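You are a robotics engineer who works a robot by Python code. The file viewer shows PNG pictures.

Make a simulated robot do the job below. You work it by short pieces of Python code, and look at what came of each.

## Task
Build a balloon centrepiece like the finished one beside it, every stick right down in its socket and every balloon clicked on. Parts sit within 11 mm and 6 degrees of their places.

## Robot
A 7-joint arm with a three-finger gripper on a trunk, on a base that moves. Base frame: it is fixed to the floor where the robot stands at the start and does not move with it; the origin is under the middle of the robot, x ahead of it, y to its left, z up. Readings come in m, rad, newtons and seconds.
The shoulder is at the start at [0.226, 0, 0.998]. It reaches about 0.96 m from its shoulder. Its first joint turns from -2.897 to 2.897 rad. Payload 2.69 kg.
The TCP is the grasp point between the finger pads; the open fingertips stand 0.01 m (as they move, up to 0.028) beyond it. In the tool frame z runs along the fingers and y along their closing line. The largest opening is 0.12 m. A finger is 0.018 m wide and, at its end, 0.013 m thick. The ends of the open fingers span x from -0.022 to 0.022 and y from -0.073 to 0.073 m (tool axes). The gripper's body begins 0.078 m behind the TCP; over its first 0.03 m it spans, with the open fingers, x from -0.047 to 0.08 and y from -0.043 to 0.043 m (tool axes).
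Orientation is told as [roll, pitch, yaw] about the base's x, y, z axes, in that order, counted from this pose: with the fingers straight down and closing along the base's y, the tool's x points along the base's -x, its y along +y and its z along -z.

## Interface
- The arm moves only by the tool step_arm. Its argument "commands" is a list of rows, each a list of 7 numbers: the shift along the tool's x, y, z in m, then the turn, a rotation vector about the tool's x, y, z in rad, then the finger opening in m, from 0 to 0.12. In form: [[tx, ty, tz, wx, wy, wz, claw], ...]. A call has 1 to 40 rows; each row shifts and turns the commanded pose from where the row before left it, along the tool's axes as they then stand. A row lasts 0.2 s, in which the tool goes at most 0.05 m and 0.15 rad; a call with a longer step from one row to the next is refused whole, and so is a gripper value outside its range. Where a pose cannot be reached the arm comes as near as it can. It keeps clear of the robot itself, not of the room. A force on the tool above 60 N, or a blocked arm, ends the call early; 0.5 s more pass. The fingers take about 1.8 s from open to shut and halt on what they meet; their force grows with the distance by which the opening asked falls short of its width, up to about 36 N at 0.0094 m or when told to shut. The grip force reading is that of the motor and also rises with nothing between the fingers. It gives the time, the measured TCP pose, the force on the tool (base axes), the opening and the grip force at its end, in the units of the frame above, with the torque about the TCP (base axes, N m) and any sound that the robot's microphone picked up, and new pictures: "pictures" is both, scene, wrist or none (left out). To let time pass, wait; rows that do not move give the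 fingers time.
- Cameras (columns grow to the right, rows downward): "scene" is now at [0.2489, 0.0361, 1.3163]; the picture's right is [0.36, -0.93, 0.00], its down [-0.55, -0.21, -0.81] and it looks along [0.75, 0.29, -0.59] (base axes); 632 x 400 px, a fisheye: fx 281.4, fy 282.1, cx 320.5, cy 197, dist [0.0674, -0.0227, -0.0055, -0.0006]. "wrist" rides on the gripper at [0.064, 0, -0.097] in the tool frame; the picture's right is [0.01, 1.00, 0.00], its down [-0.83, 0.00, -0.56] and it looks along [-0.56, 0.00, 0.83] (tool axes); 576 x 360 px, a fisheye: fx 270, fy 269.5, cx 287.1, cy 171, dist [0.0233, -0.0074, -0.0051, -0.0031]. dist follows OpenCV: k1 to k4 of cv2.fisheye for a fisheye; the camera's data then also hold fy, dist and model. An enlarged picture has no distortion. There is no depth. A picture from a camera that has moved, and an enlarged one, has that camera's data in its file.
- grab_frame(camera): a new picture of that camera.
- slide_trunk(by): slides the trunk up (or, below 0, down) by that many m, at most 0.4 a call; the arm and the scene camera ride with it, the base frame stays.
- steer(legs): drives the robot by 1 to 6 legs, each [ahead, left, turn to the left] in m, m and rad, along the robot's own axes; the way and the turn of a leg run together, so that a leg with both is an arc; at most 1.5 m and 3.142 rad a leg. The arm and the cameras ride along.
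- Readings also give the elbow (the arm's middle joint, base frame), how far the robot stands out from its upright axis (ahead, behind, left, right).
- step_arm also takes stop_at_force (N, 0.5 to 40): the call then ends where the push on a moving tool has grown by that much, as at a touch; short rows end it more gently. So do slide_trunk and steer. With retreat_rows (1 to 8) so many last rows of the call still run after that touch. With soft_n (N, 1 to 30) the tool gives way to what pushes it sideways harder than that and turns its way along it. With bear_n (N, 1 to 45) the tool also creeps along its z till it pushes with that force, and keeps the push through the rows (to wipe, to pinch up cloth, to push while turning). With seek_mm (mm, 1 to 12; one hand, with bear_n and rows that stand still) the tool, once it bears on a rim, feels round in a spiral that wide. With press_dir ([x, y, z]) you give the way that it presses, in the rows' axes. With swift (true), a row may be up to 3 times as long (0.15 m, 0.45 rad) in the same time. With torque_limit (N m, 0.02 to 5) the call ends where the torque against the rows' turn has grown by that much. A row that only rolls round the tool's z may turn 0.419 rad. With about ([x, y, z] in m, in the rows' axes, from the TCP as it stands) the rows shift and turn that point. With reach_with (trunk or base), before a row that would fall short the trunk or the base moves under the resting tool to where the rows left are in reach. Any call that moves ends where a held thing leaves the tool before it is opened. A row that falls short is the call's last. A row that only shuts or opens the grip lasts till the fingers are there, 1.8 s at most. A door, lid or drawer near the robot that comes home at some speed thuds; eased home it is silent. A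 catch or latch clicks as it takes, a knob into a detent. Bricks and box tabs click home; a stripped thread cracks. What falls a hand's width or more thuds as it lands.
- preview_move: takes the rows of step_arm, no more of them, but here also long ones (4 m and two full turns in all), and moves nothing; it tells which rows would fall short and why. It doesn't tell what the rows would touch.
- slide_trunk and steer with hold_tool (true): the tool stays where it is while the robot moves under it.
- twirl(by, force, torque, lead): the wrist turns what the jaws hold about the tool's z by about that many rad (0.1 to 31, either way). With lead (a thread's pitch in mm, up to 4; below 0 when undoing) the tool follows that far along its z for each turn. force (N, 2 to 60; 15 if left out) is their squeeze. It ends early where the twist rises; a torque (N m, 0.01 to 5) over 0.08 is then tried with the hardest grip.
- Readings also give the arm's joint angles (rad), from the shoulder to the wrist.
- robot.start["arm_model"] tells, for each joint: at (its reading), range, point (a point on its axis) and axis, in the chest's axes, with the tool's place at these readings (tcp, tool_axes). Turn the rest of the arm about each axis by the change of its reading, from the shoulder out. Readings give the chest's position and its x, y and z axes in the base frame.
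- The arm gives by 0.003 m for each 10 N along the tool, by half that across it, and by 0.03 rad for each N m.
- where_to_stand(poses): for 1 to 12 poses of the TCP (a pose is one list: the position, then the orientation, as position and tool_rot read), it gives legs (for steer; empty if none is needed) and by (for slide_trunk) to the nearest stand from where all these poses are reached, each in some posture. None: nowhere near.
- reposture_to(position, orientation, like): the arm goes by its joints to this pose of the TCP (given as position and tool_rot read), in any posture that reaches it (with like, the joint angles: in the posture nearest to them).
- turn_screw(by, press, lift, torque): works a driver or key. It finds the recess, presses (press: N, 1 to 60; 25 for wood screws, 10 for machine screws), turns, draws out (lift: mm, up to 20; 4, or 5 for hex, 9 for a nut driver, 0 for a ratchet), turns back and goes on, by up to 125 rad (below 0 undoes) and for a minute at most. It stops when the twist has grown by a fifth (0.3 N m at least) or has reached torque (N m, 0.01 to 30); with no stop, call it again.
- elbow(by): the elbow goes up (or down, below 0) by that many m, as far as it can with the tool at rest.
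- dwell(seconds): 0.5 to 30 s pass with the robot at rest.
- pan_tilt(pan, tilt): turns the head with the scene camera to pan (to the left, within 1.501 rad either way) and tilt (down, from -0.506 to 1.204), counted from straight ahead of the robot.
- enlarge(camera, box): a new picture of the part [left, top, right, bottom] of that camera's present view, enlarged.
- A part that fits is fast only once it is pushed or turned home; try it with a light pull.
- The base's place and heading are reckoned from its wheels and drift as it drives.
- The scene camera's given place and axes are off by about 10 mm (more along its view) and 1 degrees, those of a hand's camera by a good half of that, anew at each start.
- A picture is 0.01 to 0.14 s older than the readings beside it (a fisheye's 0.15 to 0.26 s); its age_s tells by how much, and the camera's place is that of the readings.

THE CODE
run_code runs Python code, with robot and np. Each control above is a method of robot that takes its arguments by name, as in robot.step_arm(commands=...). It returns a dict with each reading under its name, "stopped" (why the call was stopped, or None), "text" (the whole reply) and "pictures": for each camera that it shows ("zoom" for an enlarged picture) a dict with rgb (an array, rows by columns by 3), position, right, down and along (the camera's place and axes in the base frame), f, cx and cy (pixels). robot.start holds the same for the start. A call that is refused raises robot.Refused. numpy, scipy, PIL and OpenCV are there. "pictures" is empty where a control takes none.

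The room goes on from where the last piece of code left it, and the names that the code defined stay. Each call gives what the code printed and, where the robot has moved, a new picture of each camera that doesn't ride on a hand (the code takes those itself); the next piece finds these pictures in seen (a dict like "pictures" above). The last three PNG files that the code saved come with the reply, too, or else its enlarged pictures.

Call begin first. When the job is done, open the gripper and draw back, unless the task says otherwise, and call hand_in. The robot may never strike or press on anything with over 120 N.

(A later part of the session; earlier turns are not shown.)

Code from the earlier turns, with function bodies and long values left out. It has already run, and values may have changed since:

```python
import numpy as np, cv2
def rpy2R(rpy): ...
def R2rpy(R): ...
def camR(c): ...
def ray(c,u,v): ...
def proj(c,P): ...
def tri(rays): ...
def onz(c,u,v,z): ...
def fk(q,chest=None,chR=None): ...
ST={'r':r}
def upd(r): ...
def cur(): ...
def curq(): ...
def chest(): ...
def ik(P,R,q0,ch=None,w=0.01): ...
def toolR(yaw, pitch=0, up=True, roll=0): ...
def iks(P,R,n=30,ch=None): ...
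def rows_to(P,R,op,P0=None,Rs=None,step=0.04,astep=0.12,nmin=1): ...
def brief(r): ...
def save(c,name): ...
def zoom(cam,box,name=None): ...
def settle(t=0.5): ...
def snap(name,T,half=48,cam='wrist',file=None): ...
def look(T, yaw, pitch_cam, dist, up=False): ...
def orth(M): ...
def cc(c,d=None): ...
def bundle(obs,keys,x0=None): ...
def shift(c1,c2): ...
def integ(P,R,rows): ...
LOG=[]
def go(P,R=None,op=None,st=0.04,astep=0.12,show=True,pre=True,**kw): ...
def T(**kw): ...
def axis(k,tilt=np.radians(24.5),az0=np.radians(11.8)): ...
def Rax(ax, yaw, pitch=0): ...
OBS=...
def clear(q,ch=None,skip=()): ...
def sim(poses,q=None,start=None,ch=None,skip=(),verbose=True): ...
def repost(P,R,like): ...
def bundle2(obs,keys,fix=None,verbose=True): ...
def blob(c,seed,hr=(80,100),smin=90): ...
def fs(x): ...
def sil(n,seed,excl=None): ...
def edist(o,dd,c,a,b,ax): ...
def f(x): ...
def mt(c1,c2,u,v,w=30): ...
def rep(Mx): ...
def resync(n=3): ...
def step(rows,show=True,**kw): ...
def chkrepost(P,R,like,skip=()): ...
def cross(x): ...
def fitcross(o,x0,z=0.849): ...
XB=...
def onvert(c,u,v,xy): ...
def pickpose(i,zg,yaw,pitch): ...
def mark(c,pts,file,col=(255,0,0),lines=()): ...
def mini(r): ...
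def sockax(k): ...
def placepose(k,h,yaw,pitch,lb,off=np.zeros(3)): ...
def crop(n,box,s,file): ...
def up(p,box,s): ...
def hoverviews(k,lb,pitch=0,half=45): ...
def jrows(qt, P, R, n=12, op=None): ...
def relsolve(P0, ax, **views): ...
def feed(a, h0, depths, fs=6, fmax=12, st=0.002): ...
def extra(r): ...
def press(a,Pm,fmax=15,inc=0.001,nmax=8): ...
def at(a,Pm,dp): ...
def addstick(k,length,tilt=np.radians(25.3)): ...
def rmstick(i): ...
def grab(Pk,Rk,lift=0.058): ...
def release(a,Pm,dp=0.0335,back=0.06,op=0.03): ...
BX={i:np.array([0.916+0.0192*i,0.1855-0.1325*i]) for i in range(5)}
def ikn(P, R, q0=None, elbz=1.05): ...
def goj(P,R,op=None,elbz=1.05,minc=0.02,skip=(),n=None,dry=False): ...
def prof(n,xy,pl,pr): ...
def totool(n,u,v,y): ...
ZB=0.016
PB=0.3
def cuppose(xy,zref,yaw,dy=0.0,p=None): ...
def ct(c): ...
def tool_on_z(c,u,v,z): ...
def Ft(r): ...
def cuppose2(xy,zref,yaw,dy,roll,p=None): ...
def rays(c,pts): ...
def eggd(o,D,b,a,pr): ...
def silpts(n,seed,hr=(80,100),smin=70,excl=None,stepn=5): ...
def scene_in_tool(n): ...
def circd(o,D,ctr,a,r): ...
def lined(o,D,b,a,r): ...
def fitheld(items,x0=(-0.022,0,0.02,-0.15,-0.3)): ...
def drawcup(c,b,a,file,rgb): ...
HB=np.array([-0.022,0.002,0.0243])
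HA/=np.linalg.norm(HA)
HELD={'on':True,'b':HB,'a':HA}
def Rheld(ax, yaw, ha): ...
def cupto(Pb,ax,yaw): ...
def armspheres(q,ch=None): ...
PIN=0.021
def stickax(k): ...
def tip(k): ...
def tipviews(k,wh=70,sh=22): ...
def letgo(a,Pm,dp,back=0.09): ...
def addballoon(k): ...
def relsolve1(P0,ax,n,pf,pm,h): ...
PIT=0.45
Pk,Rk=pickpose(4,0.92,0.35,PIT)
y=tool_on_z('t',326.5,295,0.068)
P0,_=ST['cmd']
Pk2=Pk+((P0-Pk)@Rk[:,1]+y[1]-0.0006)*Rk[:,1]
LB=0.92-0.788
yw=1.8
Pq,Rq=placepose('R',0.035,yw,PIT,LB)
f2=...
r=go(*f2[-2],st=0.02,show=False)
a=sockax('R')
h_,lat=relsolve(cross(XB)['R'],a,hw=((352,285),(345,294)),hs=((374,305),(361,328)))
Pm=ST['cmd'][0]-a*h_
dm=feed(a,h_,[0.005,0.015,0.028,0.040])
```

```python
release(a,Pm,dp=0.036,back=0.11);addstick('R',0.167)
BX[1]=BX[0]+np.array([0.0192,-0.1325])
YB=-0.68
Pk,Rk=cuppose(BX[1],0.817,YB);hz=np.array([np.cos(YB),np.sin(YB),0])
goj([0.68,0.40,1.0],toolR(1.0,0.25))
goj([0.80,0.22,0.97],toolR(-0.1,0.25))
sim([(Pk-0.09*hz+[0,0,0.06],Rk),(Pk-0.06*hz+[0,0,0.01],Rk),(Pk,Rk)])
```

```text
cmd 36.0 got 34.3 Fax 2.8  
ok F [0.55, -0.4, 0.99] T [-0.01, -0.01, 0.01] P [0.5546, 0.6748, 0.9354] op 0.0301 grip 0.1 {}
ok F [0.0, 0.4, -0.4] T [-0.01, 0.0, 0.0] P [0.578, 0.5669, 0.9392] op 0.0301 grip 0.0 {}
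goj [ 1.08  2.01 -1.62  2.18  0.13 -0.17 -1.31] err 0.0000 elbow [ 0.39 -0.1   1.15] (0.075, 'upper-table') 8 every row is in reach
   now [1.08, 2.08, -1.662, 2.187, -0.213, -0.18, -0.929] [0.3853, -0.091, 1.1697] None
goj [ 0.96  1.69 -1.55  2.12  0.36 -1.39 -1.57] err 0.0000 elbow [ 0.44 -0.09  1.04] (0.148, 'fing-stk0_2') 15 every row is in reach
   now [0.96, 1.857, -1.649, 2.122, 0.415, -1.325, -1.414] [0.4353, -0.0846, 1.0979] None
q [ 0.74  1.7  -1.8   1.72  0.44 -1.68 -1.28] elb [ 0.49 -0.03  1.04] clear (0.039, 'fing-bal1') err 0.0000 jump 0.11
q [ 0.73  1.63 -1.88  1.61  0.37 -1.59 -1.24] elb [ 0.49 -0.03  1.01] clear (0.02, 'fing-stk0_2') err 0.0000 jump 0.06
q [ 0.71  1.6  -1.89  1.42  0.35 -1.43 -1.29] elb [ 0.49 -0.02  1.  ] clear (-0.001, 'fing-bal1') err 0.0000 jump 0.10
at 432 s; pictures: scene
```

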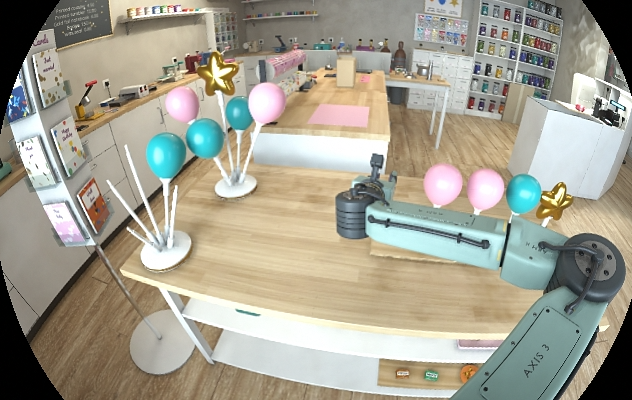

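```python
go([0.83,0.09,0.90],toolR(-0.1,0.1),op=0.05,st=0.025,show=False);settle()
c=snap('kA',[*BX[1],0.815],55);mark(c,[[*BX[1],z] for z in(0.7995,0.8333)],'a.png')
print([proj(cc(c),[*BX[1],z]).round(1) for z in(0.7995,0.8333)])
go(Pk-0.09*hz+[0,0,0.06],Rk,op=0.04,st=0.025,show=False)
r=go(Pk-0.06*hz+[0,0,0.01],Rk,st=0.01,stop_at_force=3);settle()
c=snap('kB',[*BX[1],0.815],55);mark(c,[[*BX[1],z] for z in(0.7995,0.8333)],'b.png')
print([proj(cc(c),[*BX[1],z]).round(1) for z in(0.7995,0.8333)])
print([ (l[0]*1000).round(1) for l in LOG[-6:]],np.mean([l[1] for l in LOG[-6:]],0))
```

```text
[array([325.2, 349. ]), array([340.7, 198.8])]
position:[0.8798, 0.0993, 0.8334] | tool_rot:[0.007, 1.276, 2.467] | force:[0.9, 0.3, -0.5] | wrist_torque:[-0.01, 0.01, -0.05] | opening:0.04 | grip_force:0.1 | joint angles:[0.754, 1.529, -1.798, 1.611, 0.262, -1.614, -1.325] | elbow:[0.4872, -0.0377, 0.9848] {"joints allow a turn about the tool's z of": [5.236, -2.094]}
   meas-cmd mm [ 0.6 -2.6  1.7] rad [-0.005 -0.003 -0.001]
[array([340.2, 369.3]), array([348.6, 138.9])]
[array([-0.8, -1.2,  1.3]), array([ 0.2, -0.1, -0.3]), array([-0.7, -0.9,  0.9]), array([ 0.7, -2.5, -0.7]), array([ 1.8, -3.6,  1.3]), array([ 0.6, -2.6,  1.7])] [-0.0019 -0.0011 -0.0007]
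at 439 s; pictures: scene, a.png, b.png
```

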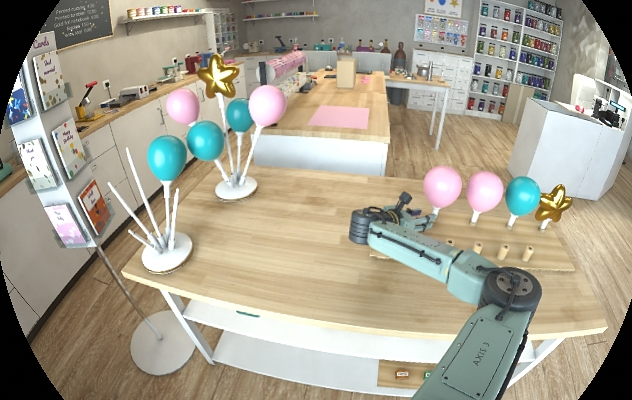

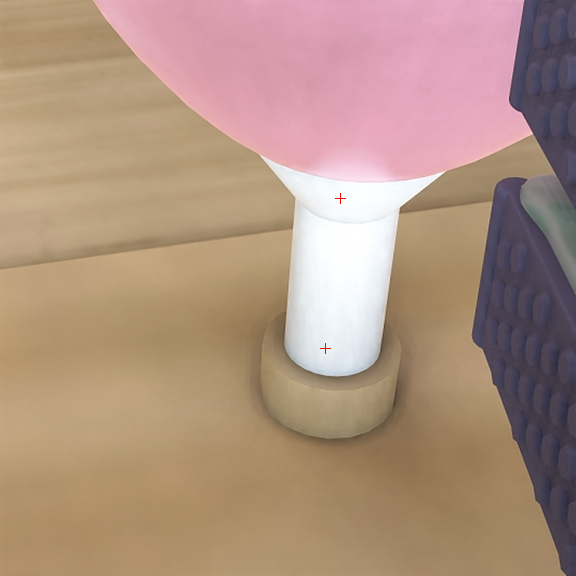

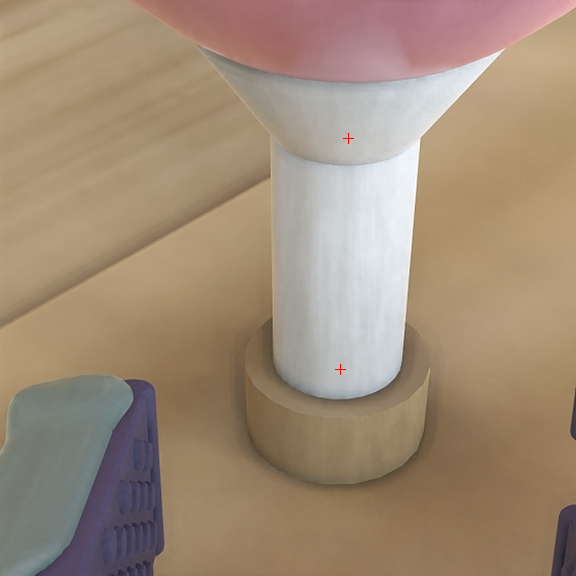

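```python
cb,e=T(kA=(332.5,347),kB=(337.5,363));print(cb,e,BX[1])
print(onz(cc('kA'),332.5,347,0.7995),onz(cc('kB'),337.5,363,0.7995))
resync(3)
BX[1]=(onz(cc('kA'),332.5,347,0.7995)[:2]+onz(cc('kB'),337.5,363,0.7995)[:2]+cb[:2])/3
def cupapproach(i):
    Pk,Rk=cuppose(BX[i],0.8165,YB);hz=np.array([np.cos(YB),np.sin(YB),0])
    r=go(Pk-0.035*hz+[0,0,0.004],Rk,st=0.005,stop_at_force=3,show=False);mini(r);assert not r['stopped']
    r=go(Pk,Rk,st=0.005,stop_at_force=3,show=False);mini(r);settle()
    P,R=cur()
    c=snap('t',P+ZB*R[:,2],80);mark(c,[[*BX[i],z] for z in(0.7995,0.8333)],'a.png')
    print('tool-frame target pixel of cup bottom',proj(ct(c),np.array([0,0,ZB])+Rk.T@[0,0,0.7995-0.8165]).round(1))
cupapproach(1)
```

```text
[0.9407 0.0525 0.7975] [0.0002, 0.0002] [0.9377 0.0546]
[0.9381 0.0531 0.7995] [0.939  0.054  0.7995]
ok F [0.6, 0.2, -0.4] T [-0.01, 0.0, -0.03] P [0.8994, 0.0851, 0.8257] op 0.04 grip 0.2 {}
ok F [-0.6, -0.2, -0.7] T [-0.02, 0.01, -0.03] P [0.9268, 0.064, 0.821] op 0.04 grip 0.2 {}
tool-frame target pixel of cup bottom [327.4 356.6]
at 443 s; pictures: scene, a.png
```

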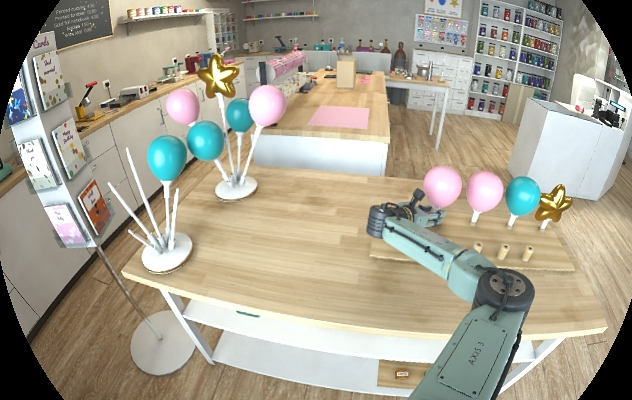

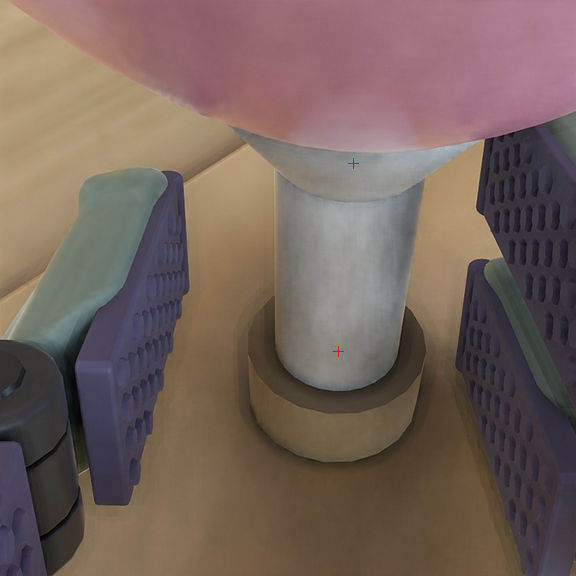

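```python
def cage(i,u,v):
    y=tool_on_z('t',u,v,ZB+0.017*np.sin(PB))[1];dy=y+0.0038;print('y',y)
    go(*cuppose(BX[i],0.8165,YB,dy),show=False)
    r=step([[0,0,0,0,0,0,0.0228]],show=False);r=settle();print(Ft(r),r['opening'],r['grip_force'])
    P,R=cur();snap('t',P+ZB*R[:,2],80,file='a.png')
    for zr,fn in ((0.821,None),(0.824,None),(0.8275,'b.png')):
        go(*cuppose(BX[i],zr,YB,dy),st=0.001,show=False);r=settle();print(zr,Ft(r),r['opening'],r['grip_force'],r['position'])
        if fn or np.linalg.norm(r['mean force'])>5: P,R=cur();snap('t',P+ZB*R[:,2],80,file='b.png')
        if np.linalg.norm(r['mean force'])>5: break
    return dy
dy=cage(1,337.5,352)
```

```text
y 0.0014365371264188848
(array([ 0.5, -1.4, -0.1]), array([0.01, 0.04, 0.02])) 0.0231 0.5
0.821 (array([-0.2, -0.3, -0.1]), array([0.02, 0.03, 0.  ])) 0.0231 0.1 [0.9234, 0.0591, 0.8251]
0.824 (array([-1.2, -2.1,  0.5]), array([ 0.06, -0.01,  0.01])) 0.0235 0.9 [0.9232, 0.0594, 0.8272]
0.8275 (array([-1.5, -1.8,  0.6]), array([ 0.06, -0.02, -0.02])) 0.0235 1.3 [0.9235, 0.0603, 0.8318]
at 450 s; pictures: scene, a.png, b.png
```

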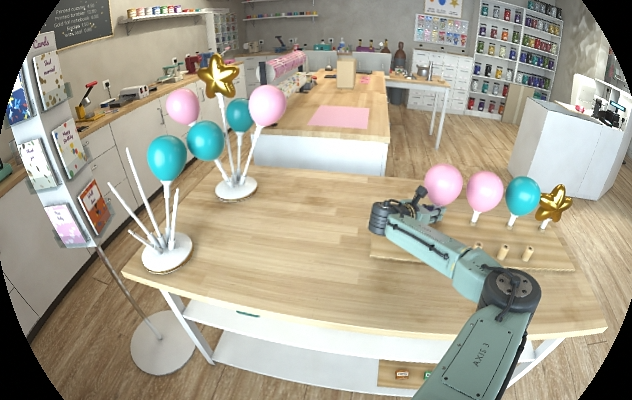

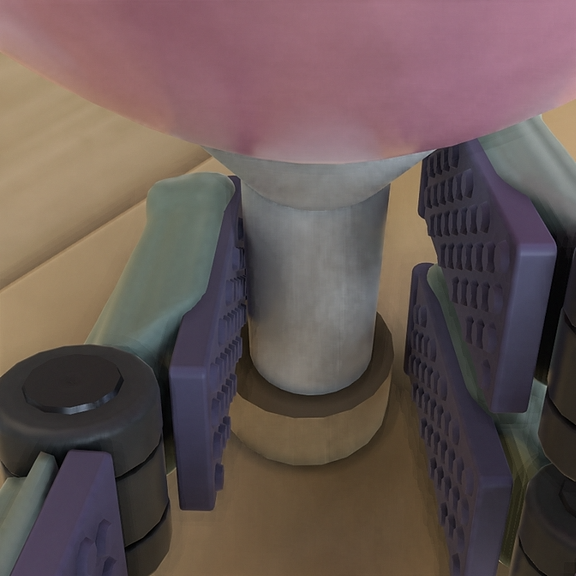

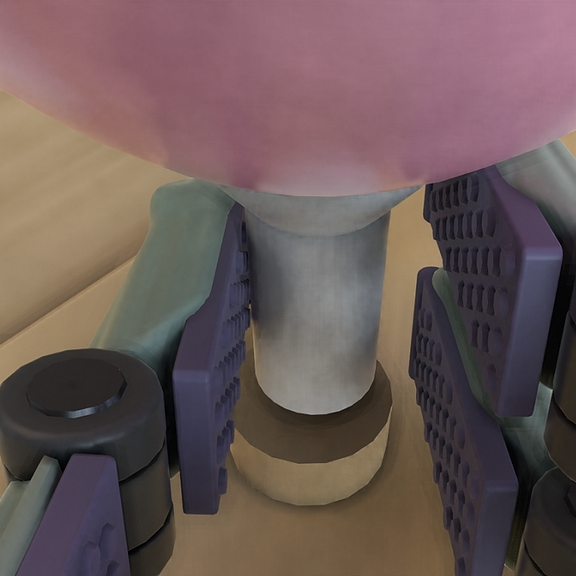

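```python
def pinch(i,dy):
    go(*cuppose2(BX[i],0.828,YB,dy-0.0012,0.045),op=0.0228,astep=0.03,show=False)
    go(*cuppose2(BX[i],0.828,YB,dy-0.002,0.09),op=0.015,astep=0.03,show=False);r=settle();print(Ft(r),r['opening'],r['grip_force'],extra(r))
    P,R=cur();snap('t',P+ZB*R[:,2],80,file='a.png')
    assert r['grip_force']>12 and np.linalg.norm(r['mean force'])<8
    P,R=ST['cmd']
    for dz in (0.006,0.014,0.035):
        r=go(P+[0,0,dz],st=0.002,stop_at_force=5,show=False);r2=settle();print(dz,r['stopped'],Ft(r2),r2['opening'],r2['grip_force'])
        if r['stopped']: break
    P,R=cur();snap('gW',P+ZB*R[:,2],80,file='b.png')
pinch(1,dy)
```

```text
(array([-0.2, -0.3,  0. ]), array([0.01, 0.  , 0.01])) 0.0219 18.4 
0.006 None (array([-0.1, -0.7, -0.3]), array([ 0.04, -0.01, -0.02])) 0.0219 18.4
0.014 None (array([ 0.2,  0.1, -0.1]), array([-0.02,  0.01,  0.04])) 0.0219 18.2
0.035 None (array([-0.3, -0.4,  0.3]), array([ 0.01, -0.  , -0.02])) 0.0219 19.0
at 458 s; pictures: scene, a.png, b.png
```

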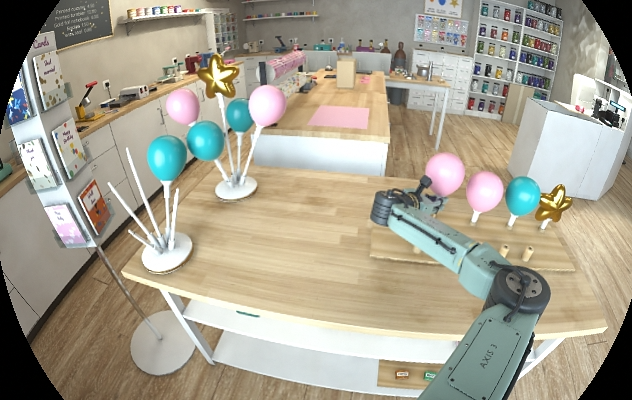

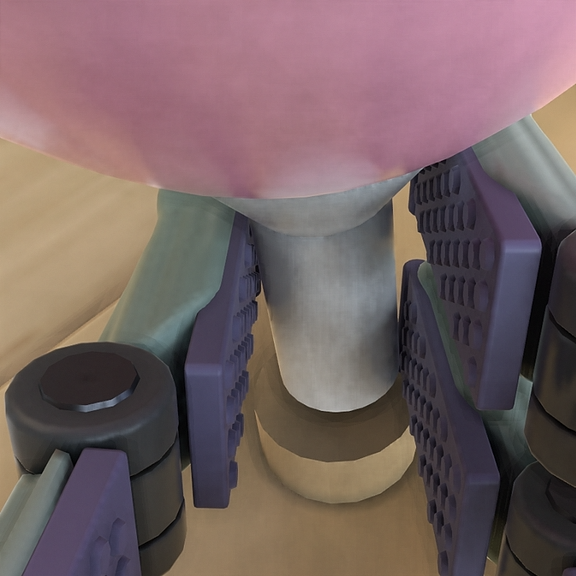

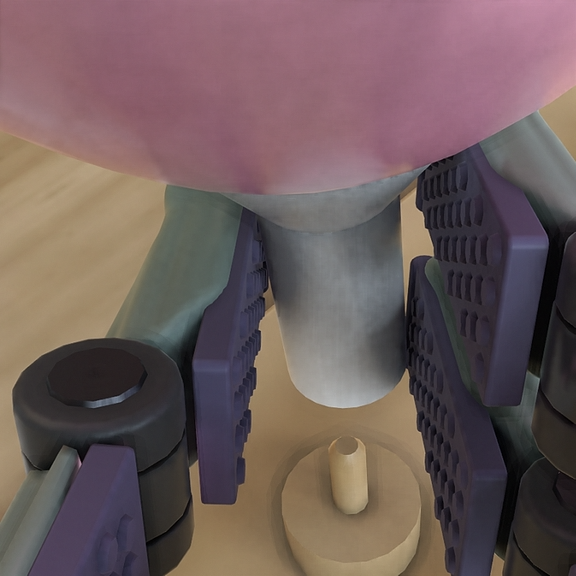

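```python
del OBS['bal1'];HELD.update(on=True,b=HB,a=HA)
P,R=ST['cmd']
go(P-0.07*hz+[0,0,0.06],st=0.025,show=False)
goj([0.77,0.26,0.99],toolR(0.4,0.3,roll=0.09))
goj([0.60,0.48,0.99],toolR(1.75,0.3,roll=0.15));r=settle();print(r['opening'],r['grip_force'])
P,R=cur()
snap('gW',P+ZB*R[:,2],80,file='a.png')
snap('gS',P+[0,0,0.06],55,cam='scene',file='b.png')
```

```text
goj [ 1.17  1.75 -1.51  2.18  0.56 -0.78 -1.72] err 0.0000 elbow [ 0.39 -0.14  1.07] (0.078, 'fing-stk0_2') 11 every row is in reach
   now [1.169, 1.677, -1.473, 2.189, 0.579, -0.815, -1.799] [0.3874, -0.1464, 1.0473] None
goj [ 0.83  1.82 -1.62  1.87 -0.12  0.61 -1.2 ] err 0.0000 elbow [ 0.46 -0.05  1.1 ] (0.102, 'held-myR_12') 17 every row is in reach
   now [0.817, 2.04, -1.765, 1.874, 0.311, 0.635, -1.524] [0.4482, -0.0322, 1.1541] None
0.0219 18.5
at 467 s; pictures: scene, a.png, b.png
```

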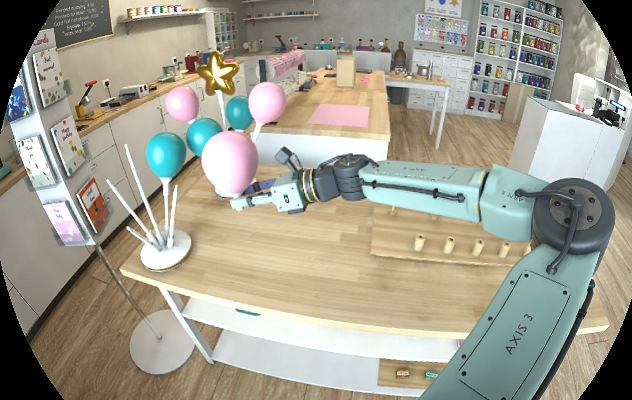

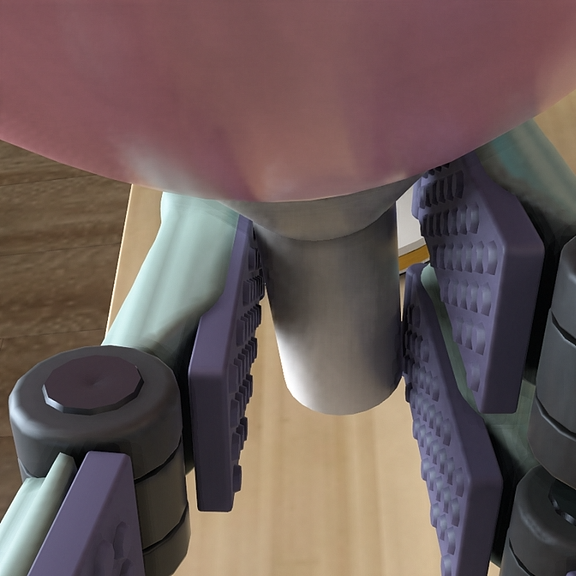

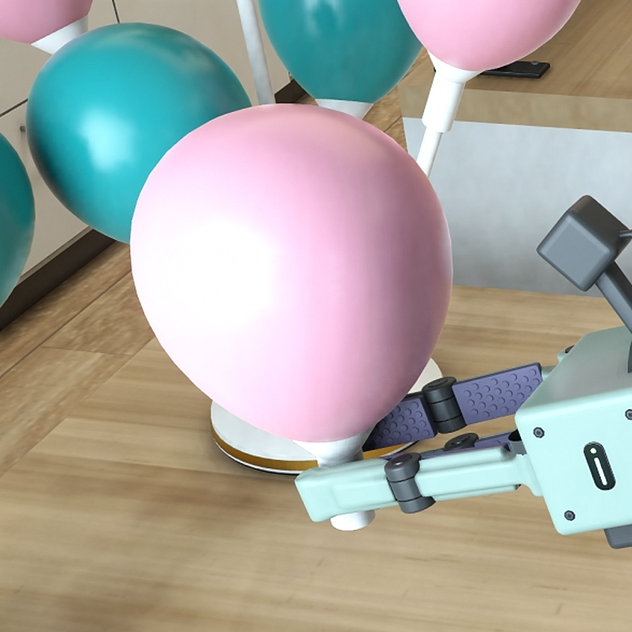

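```python
W_=ct('gW');S_=scene_in_tool('gS')
items=[('side',W_,[(268,290),(284,370),(396,230),(401,340)],2e-4),('bot',W_,[(297,400),(315,411),(342,415),(372,408),(394,390)],2e-4),('top',W_,[(290,238),(320,240),(355,233)],3e-4),
('egg',S_,[(131,245),(148,180),(200,125),(285,103),(370,124),(428,185),(452,270),(437,345),(160,340),(205,394),(255,428)],8e-4),('bot',S_,[(335,526),(352,530),(371,522)],1.5e-3)]
b1_,a1_=fitheld(items[:3]);b2_,a2_=fitheld(items)
HB=(b1_+b2_)/2;HA=a1_*0.35+a2_*0.65;HA/=np.linalg.norm(HA);HELD.update(b=HB,a=HA)
a=stickax('L')
for yw in (0.9,0.6):
    print(yw)
    Pe,Re=cupto(tip('L')+a*0.005,a,yw);hz=np.array([np.cos(yw),np.sin(yw),0])
    path=[(np.array([0.42,0.60,1.10]),toolR(1.1,0.4)),(Pe-0.13*hz+[-0.02,0.01,0.05],Re),(Pe+[0,0,0.03],Re),(Pe,Re),cupto(tip('L')-a*PIN,a,yw)]
    qs=ikn(*path[0])[0]
    sim(path[1:],q=qs,start=path[0],skip=('myL',));print(qs,clear(qs))
```

```text
cup bottom [-0.0217  0.0016  0.027 ] axis [ 0.9598 -0.1224 -0.2528] lean deg [ -7.  -14.6] res mm [0.01, 0.01, 0.03]
cup bottom [-0.018   0.0013  0.0226] axis [ 0.9454 -0.133  -0.2976] lean deg [ -7.6 -17.3] res mm [0.34, 0.04, 0.11, 0.67, 0.71]
0.9
q [-0.41  1.79 -1.17  1.57  0.89 -1.59 -2.25] elb [0.45 0.35 1.09] clear (0.08, 'held-myC_18') err 0.0000 jump 0.18
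q [-0.56  1.76 -1.23  1.03  0.86 -1.29 -2.52] elb [0.42 0.4  1.08] clear (0.04, 'held-card2') err 0.0000 jump 0.17
q [-0.54  1.72 -1.25  1.09  0.83 -1.28 -2.48] elb [0.43 0.39 1.06] clear (0.044, 'body-myC_18') err 0.0000 jump 0.06
q [-0.49  1.68 -1.27  1.19  0.8  -1.28 -2.43] elb [0.44 0.38 1.05] clear (0.038, 'body-myC_16') err 0.0000 jump 0.09
[ 0.1225  1.5446 -0.9232  2.2962  0.9147 -1.549  -2.1156] (0.128, 'held-myC_18')
0.6
q [-0.65  1.86 -1.34  1.38  0.72 -1.75 -2.07] elb [0.39 0.41 1.11] clear (0.092, 'held-myC_18') err 0.0000 jump 0.22
q [-0.69  1.81 -1.38  0.95  0.68 -1.41 -2.28] elb [0.38 0.42 1.09] clear (0.04, 'held-card2') err 0.0000 jump 0.14
q [-0.67  1.76 -1.4   1.    0.65 -1.41 -2.23] elb [0.39 0.42 1.07] clear (0.048, 'held-card2') err 0.0000 jump 0.06
q [-0.61  1.73 -1.41  1.11  0.64 -1.42 -2.18] elb [0.41 0.41 1.06] clear (0.066, 'held-card2') err 0.0000 jump 0.10
[ 0.1225  1.5446 -0.9232  2.2962  0.9147 -1.549  -2.1156] (0.128, 'held-myC_18')
at 467 s; pictures: none, as the robot has not moved
```

```python
yw=0.75
Pe,Re=cupto(tip('L')+a*0.005,a,yw);hz=np.array([np.cos(yw),np.sin(yw),0])
goj([0.42,0.60,1.10],toolR(1.15,0.4),elbz=1.1)
goj(Pe-0.13*hz+[-0.02,0.01,0.05],Re,elbz=1.1)
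r=go(Pe+[0,0,0.025],Re,st=0.02,show=False);mini(r);settle()
c=snap('hw0',tip('L')-a*0.01,70);mark(c,[tip('L'),tip('L')-a*PIN],'a.png');print(proj(cc(c),tip('L')),proj(cc(c),tip('L')-a*PIN))
snap('hb',tip('L')+a*0.04,60,cam='scene',file='c.png')
```

```text
goj [ 0.28  1.72 -1.01  2.29  1.03 -1.3  -2.03] err 0.0000 elbow [0.53 0.12 1.07] (0.06, 'fing-myR_12') 18 every row is in reach
   now [0.431, 1.995, -1.11, 2.295, 1.107, -1.031, -1.866] [0.4884, 0.08, 1.161] None
goj [-0.64  1.58 -0.98  1.5   0.47 -1.83 -2.36] err 0.0000 elbow [0.41 0.41 1.02] (0.101, 'fing-myC_18') 13 every row is in reach
   now [-0.492, 1.904, -1.333, 1.503, 0.888, -1.611, -2.082] [0.4259, 0.3664, 1.1255] None
ok F [-0.6, -0.2, 0.3] T [0.03, -0.03, -0.01] P [0.5031, 0.8821, 1.0748] op 0.021 grip 18.5 {}
[323.3104 240.5589] [336.7991 311.5621]
at 476 s; pictures: scene, a.png, c.png
```

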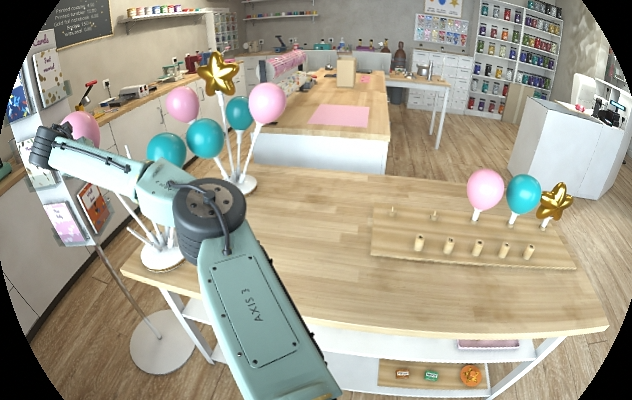

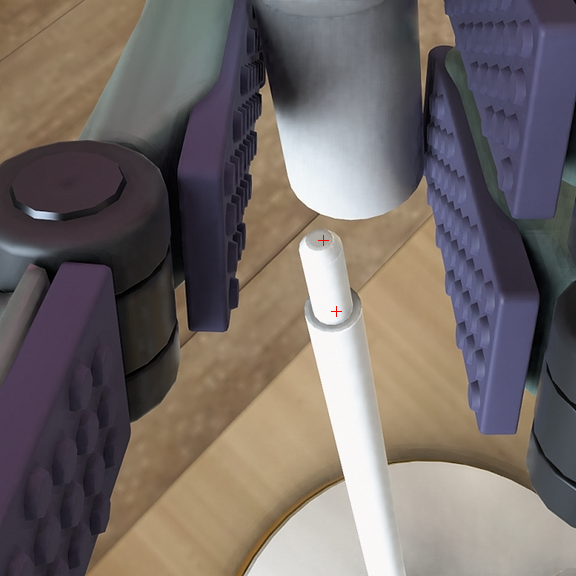

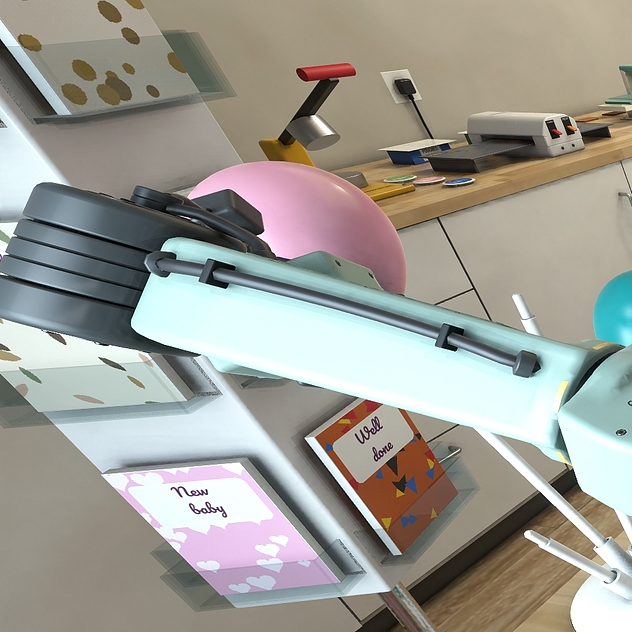

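```python
print([ (l[0]*1000).round(1) for l in LOG[-6:]],np.mean([l[1] for l in LOG[-6:]],0));resync(4)
r=go(Pe,Re,st=0.005,stop_at_force=2);settle()
tipviews('L',60,22)
```

```text
[array([-2. ,  0. ,  0.1]), array([-1.5,  0. , -0.4]), array([-3. ,  0.8, -0.9]), array([-1.3,  0.8,  0.3]), array([-0.2,  0.3,  1.8]), array([-3.1,  0.6,  0.1])] [0.0018 0.0008 0.0028]
position:[0.5061, 0.8822, 1.0488] | tool_rot:[0.372, 0.969, -1.948] | force:[-0.5, 0.6, 0.8] | wrist_torque:[0.0, 0.01, -0.03] | opening:0.0215 | grip_force:18.7 | joint angles:[-0.578, 1.808, -1.431, 1.072, 0.829, -1.293, -2.293] | elbow:[0.4144, 0.3977, 1.0871] {"joints allow a turn about the tool's z of": [6.109, -0.698]}
   meas-cmd mm [-0.1  0.7 -0.9] rad [ 0.004 -0.    -0.   ]
wrist pred tip [348. 275.] shoulder [361. 380.] cup [339. 246.]
scene pred tip [374. 362.] shoulder [436. 423.] cup [360. 351.]
at 478 s; pictures: scene, a.png, b.png, c.png
```

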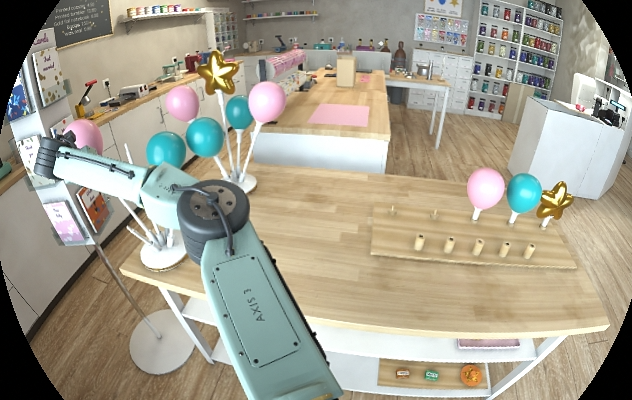

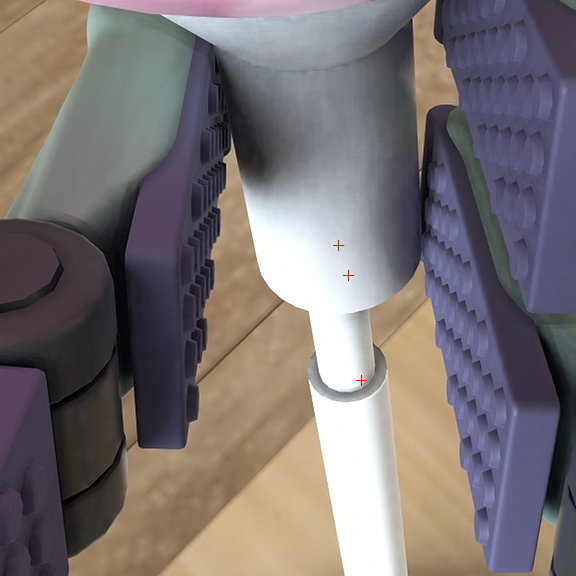

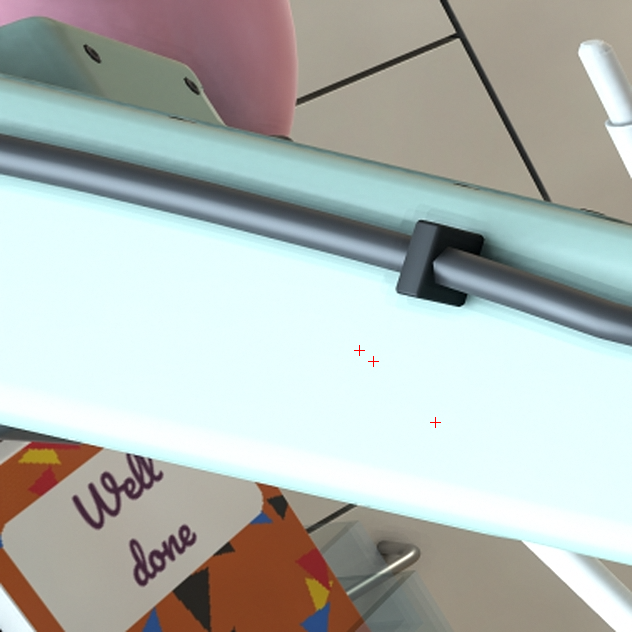

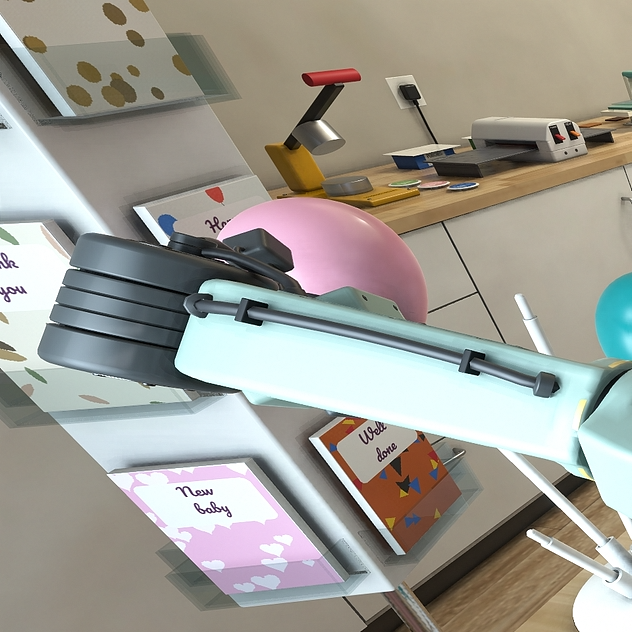

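```python
h_,lat=relsolve1(tip('L')-a*PIN,a,'hw',(339,250),(347,370),0.025)
assert np.linalg.norm(lat)<0.0035
go(ST['cmd'][0]-lat,show=False);Pm=ST['cmd'][0]-a*h_
dm=feed(a,h_,[-0.018,-0.013,-0.008,-0.004],fs=3,fmax=4,st=0.001)
tipviews('L',70,22)
```

```text
lateral tool mm [-0.2  1.  -1.3]
aim -18.0 got -16.0  Fax 0.4 Flat(tool) [ 0.   0.1 -0.1] T [-0.   -0.02  0.03]  
aim -13.0 got -11.6  Fax 0.0 Flat(tool) [ 0.  -0.   0.1] T [-0.01  0.03  0.02]  
aim -8.0 got -7.3  Fax 0.0 Flat(tool) [0.1 0.2 0.4] T [-0.   -0.01  0.01]  
aim -4.0 got -2.5  Fax 0.1 Flat(tool) [-0.2 -0.5 -0.6] T [-0.   -0.01 -0.03]  
wrist pred tip [347. 275.] shoulder [357. 387.] cup [327. 364.]
scene pred tip [373. 362.] shoulder [436. 423.] cup [414. 419.]
at 486 s; pictures: scene, a.png, b.png, c.png
```

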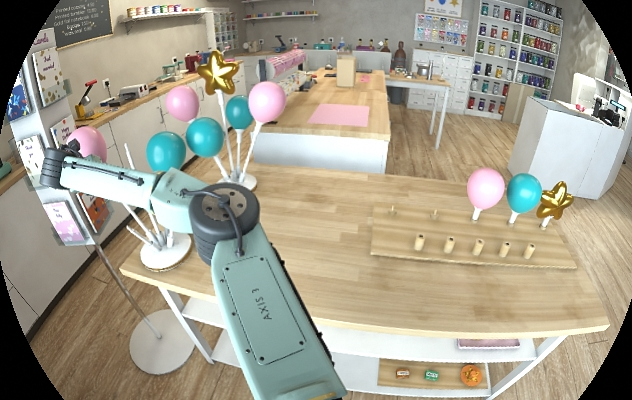

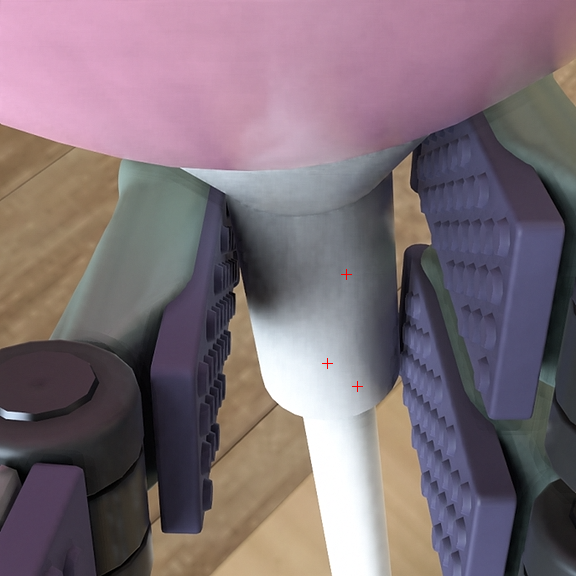

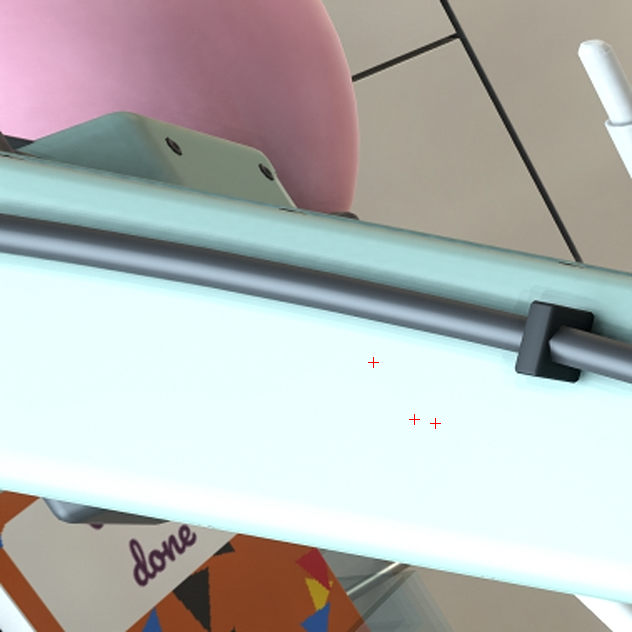

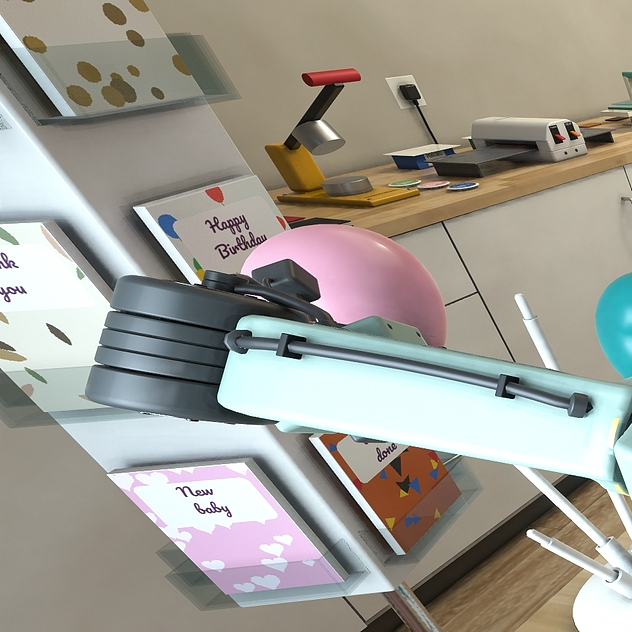

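```python
press(a,Pm,9,inc=0.001,nmax=10)
press(a,Pm,5.5,inc=0.001,nmax=6)
```

```text
cmd -3.0 got -2.3 Fax -0.5 Flat [ 0.  -0.3  0.2]   
cmd -2.0 got 0.0 Fax -0.4 Flat [ 0.   0.4 -0.1]   
cmd -1.0 got -0.1 Fax -0.2 Flat [ 0.  -0.3  0.3]   
cmd 0.0 got 1.1 Fax 1.6 Flat [0.1 0.8 0.1]  {'heard': 'snap'} 
cmd 1.0 got 1.0 Fax 3.9 Flat [ 0.   1.6 -0.7]   
cmd 2.0 got 1.0 Fax 6.0 Flat [-0.   0.8 -0.5]
at 492 s; pictures: scene
```

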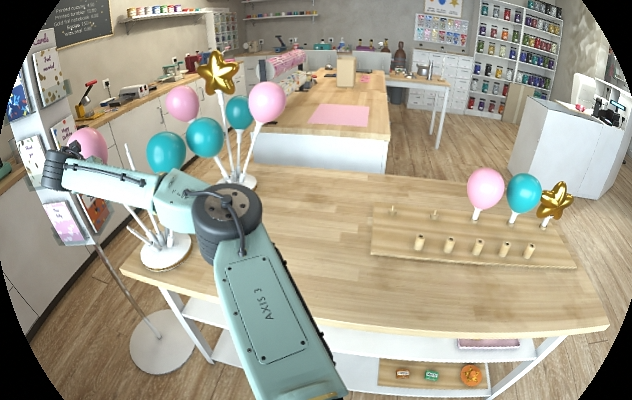

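```python
def pulltest(a,Pm,dp,k,up=0.013):
    at(a,Pm,dp-0.003-up)
    P,R=cur();snap('t',P+R@HELD['b'],70,file='a.png')
    at(a,Pm,dp-0.003);F=at(a,Pm,dp)
    P,R=cur();snap('t',P+R@HELD['b'],70,file='b.png')
pulltest(a,Pm,0.002,'L')
```

```text
cmd -14.0 got -11.2 Fax 0.2  
cmd -1.0 got -0.4 Fax 0.8  
cmd 2.0 got 2.5 Fax 5.0
at 498 s; pictures: scene, a.png, b.png
```

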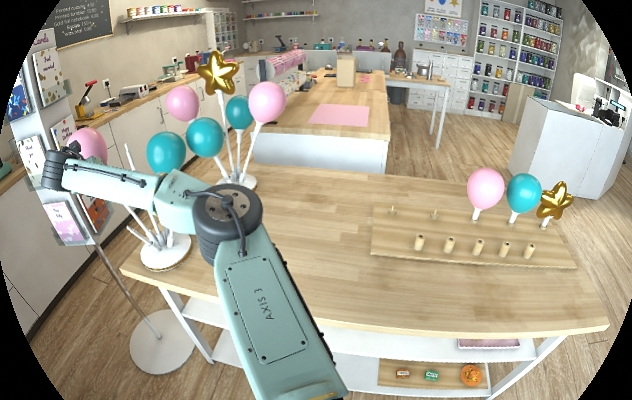

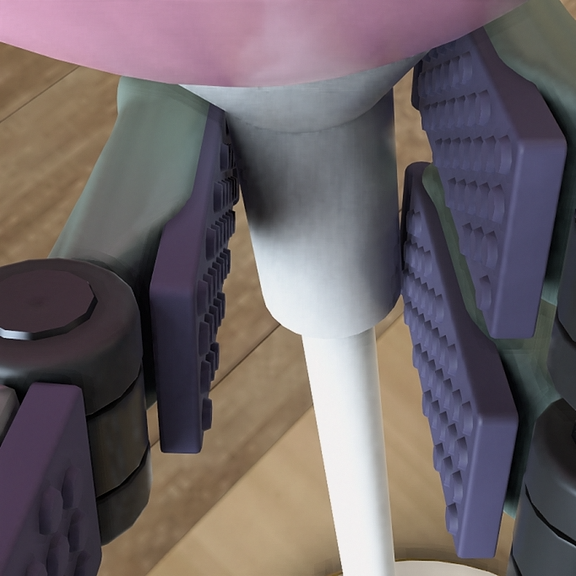

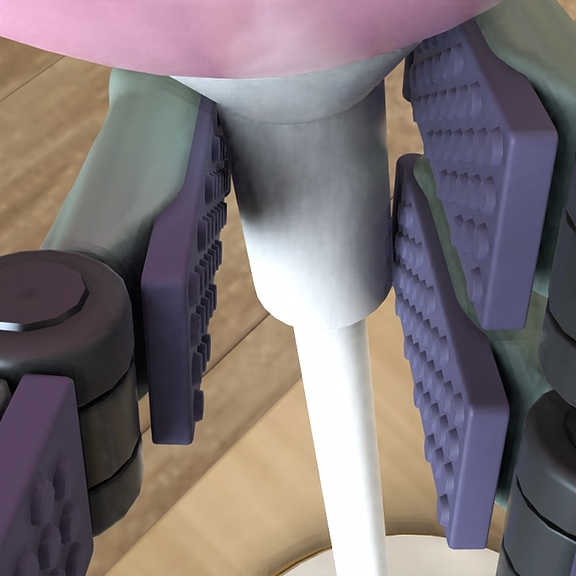

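```python
letgo(a,Pm,0.0005,back=0.11);addballoon('L')
goj([0.41,0.60,1.10],toolR(1.15,0.3),elbz=1.1)
goj([0.66,0.36,1.06],toolR(1.3,0.2))
settle()
snap('ts',[0.6,0.78,1.0],85,cam='scene',file='b.png')
snap('mS',[0.9,0.745,1.19],60,cam='scene',file='a.png')
```

```text
cmd 0.5 got 2.5 Fax 4.1  
ok F [0.09, 0.5, 1.02] T [0.0, 0.01, 0.0] P [0.5081, 0.8739, 1.0239] op 0.0406 grip 0.0 {}
ok F [0.5, 0.3, -0.3] T [0.05, -0.01, 0.03] P [0.487, 0.8502, 1.031] op 0.0406 grip 0.0 {}
ok F [0.2, 0.3, 0.1] T [0.03, 0.01, 0.02] P [0.4383, 0.7909, 1.0533] op 0.0406 grip 0.1 {}
goj [ 0.31  1.74 -1.06  2.37  0.9  -1.25 -1.93] err 0.0000 elbow [0.53 0.11 1.07] (0.075, 'fing-myC_15') 9 every row is in reach
   now [0.23, 1.613, -1.012, 2.372, 0.853, -1.365, -2.009] [0.5324, 0.1394, 1.0333] None
goj [ 1.22  1.89 -1.47  2.03 -0.1   0.36 -1.18] err 0.0000 elbow [ 0.37 -0.14  1.11] (0.137, 'fing-myR_12') 18 every row is in reach
   now [1.23, 2.054, -1.567, 2.046, 0.431, 0.384, -1.648] [0.3521, -0.1212, 1.1669] None
at 511 s; pictures: scene, b.png, a.png
```

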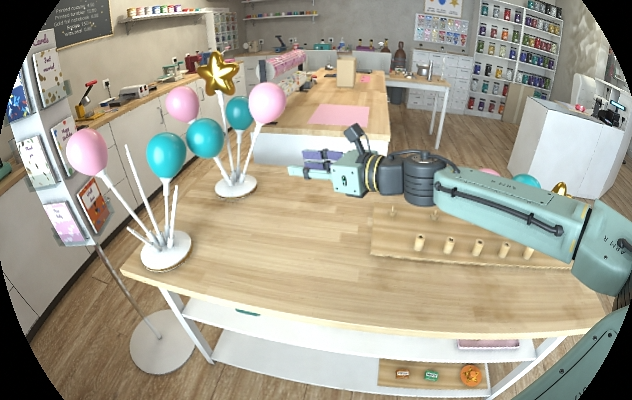

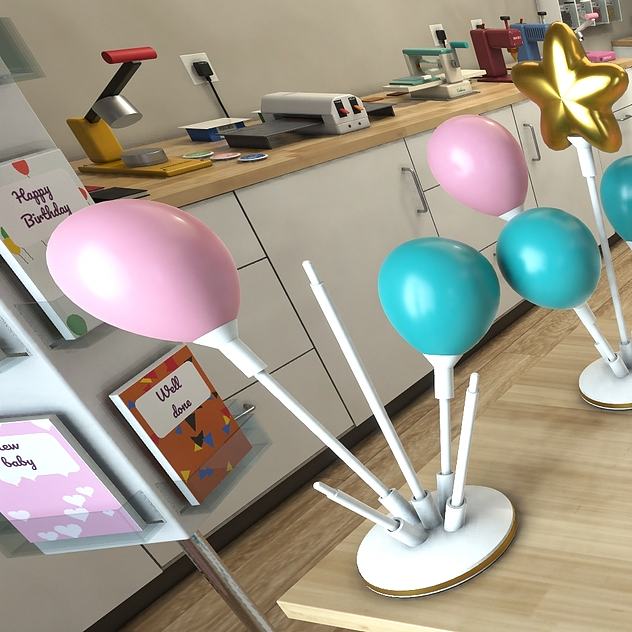

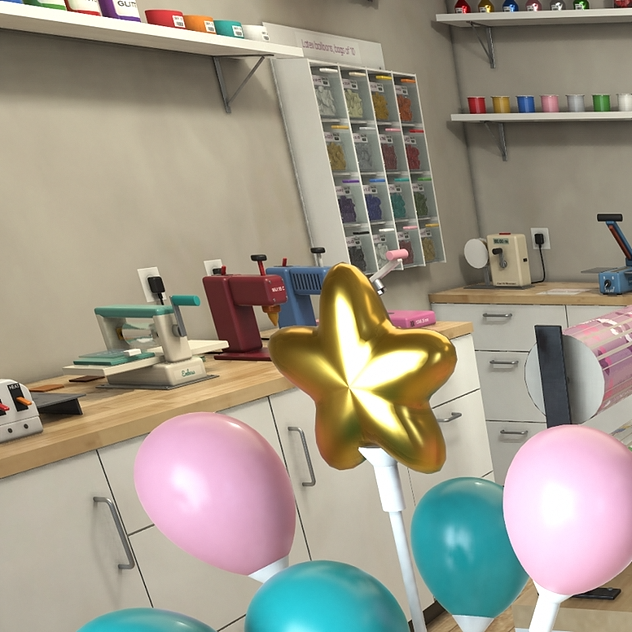

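```python
r=upd(robot.steer(legs=[[0.149,-0.215,0]]));print(r['text'])
ST['cmd']=cur()
BX[2]=BX[1]+np.array([0.0196,-0.1332]);BX[3]=BX[2]+np.array([0.0196,-0.1332]);BX[4]=BX[3]+np.array([0.0196,-0.1332])
for i in (2,3,4): OBS['bal%d'%i]=([*BX[i],0.915],0.058 if i<4 else 0.075)
goj([0.84,-0.12,1.05],toolR(0.5,0.2),dry=True)
```

```text
time: 512.9
position: [0.8361, 0.1638, 1.0595]
tool_rot: [0.012, 1.375, -1.831]
force: [-0.4, -1.0, -0.4]
wrist_torque: [0.03, 0.0, 0.0]
opening: 0.0406
grip_force: 0.1
joint angles: [1.23, 2.054, -1.566, 2.046, 0.431, 0.384, -1.646]
elbow: [0.5279, -0.3151, 1.1642]
trunk travel left (down, up): [-0.575, 0.038]
robot x, y, heading: [0.1269, -0.0815, 0.139]
stands out: [0.778, 0.306, 0.306, 0.368]
chest position: [0.253, -0.0645, 0.9974]
chest axes: [[0.9906, 0.137, -0.0004], [-0.137, 0.9906, 0.0005], [0.0004, -0.0004, 1.0]]
head pan, tilt: [0.201, 0.599]
goj [ 1.94  2.01 -1.43  2.32  0.04 -0.   -1.19] err 0.0000 elbow [ 0.31 -0.37  1.15] (0.093, 'fing-bal2') 8 every row is in reach
at 513 s; pictures: scene
```

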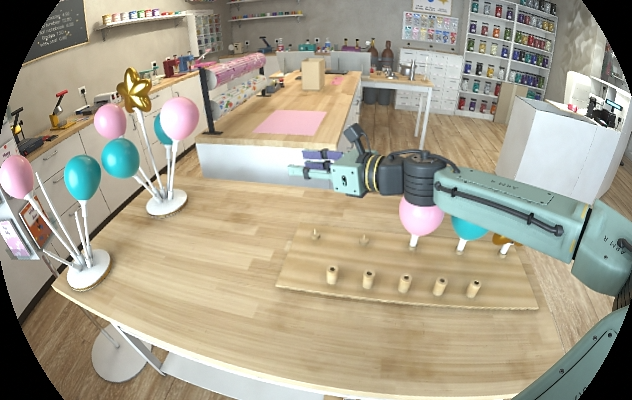

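```python
goj([0.80,-0.15,1.05],toolR(0.8,0.2),op=0.12)
goj([0.83,-0.365,0.92],toolR(0.14,-0.05));settle()
snap('sA',[*BX[4],0.895],110,file='a.png')
c=snap('kA',[*BX[4],0.82],55);mark(c,[[*BX[4],z] for z in(0.7995,0.8333)],'b.png');print([proj(cc(c),[*BX[4],z]).round(1) for z in(0.7995,0.8333)])
R2=toolR(0.95,0.05);P2=np.array([*BX[4],0.90])-0.135*R2[:,2]
goj(P2,R2);settle()
snap('sB',[*BX[4],0.895],120,file='c.png')
c=snap('kB',[*BX[4],0.82],55)
```

```text
goj [ 2.    1.82 -1.42  2.16 -0.1   0.52 -1.23] err 0.0000 elbow [ 0.29 -0.39  1.09] (0.108, 'fing-bal2') 9 every row is in reach
   now [2.014, 1.93, -1.473, 2.162, 0.152, 0.511, -1.459] [0.2811, -0.381, 1.1322] None
goj [ 2.14  1.33 -1.67  2.04  0.09  0.1  -1.92] err 0.0000 elbow [ 0.24 -0.38  0.91] (0.067, 'fore-table') 7 every row is in reach
   now [2.112, 0.833, -1.346, 2.053, -1.543, 0.517, -0.578] [0.2753, -0.3129, 0.7627] None
[array([323.7, 359.7]), array([329.2, 228.5])]
goj [ 1.18  1.46 -1.59  0.2  -0.08  1.76 -1.69] err 0.0124 elbow [ 0.56 -0.34  0.96] (-0.087, 'fing-table') 19 would fall short: row 16, 17, 18, 19 (row 16: the arm is stretched; short by 0.009 m and 0
Traceback (most recent call last):
  File "code117", line 7, in <module>
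    goj(P2,R2);settle()
    ~~~^^^^^^^
  File "code74", line 18, in goj
    assert e<0.002 and w[0]>minc and t.startswith('every row')
           ^^^^^^^^^^^^^^^^^^^^^^^^^^^^^^^^^^^^^^^^^^^^^^^^^^^
AssertionError
at 519 s; pictures: scene, a.png, b.png
```

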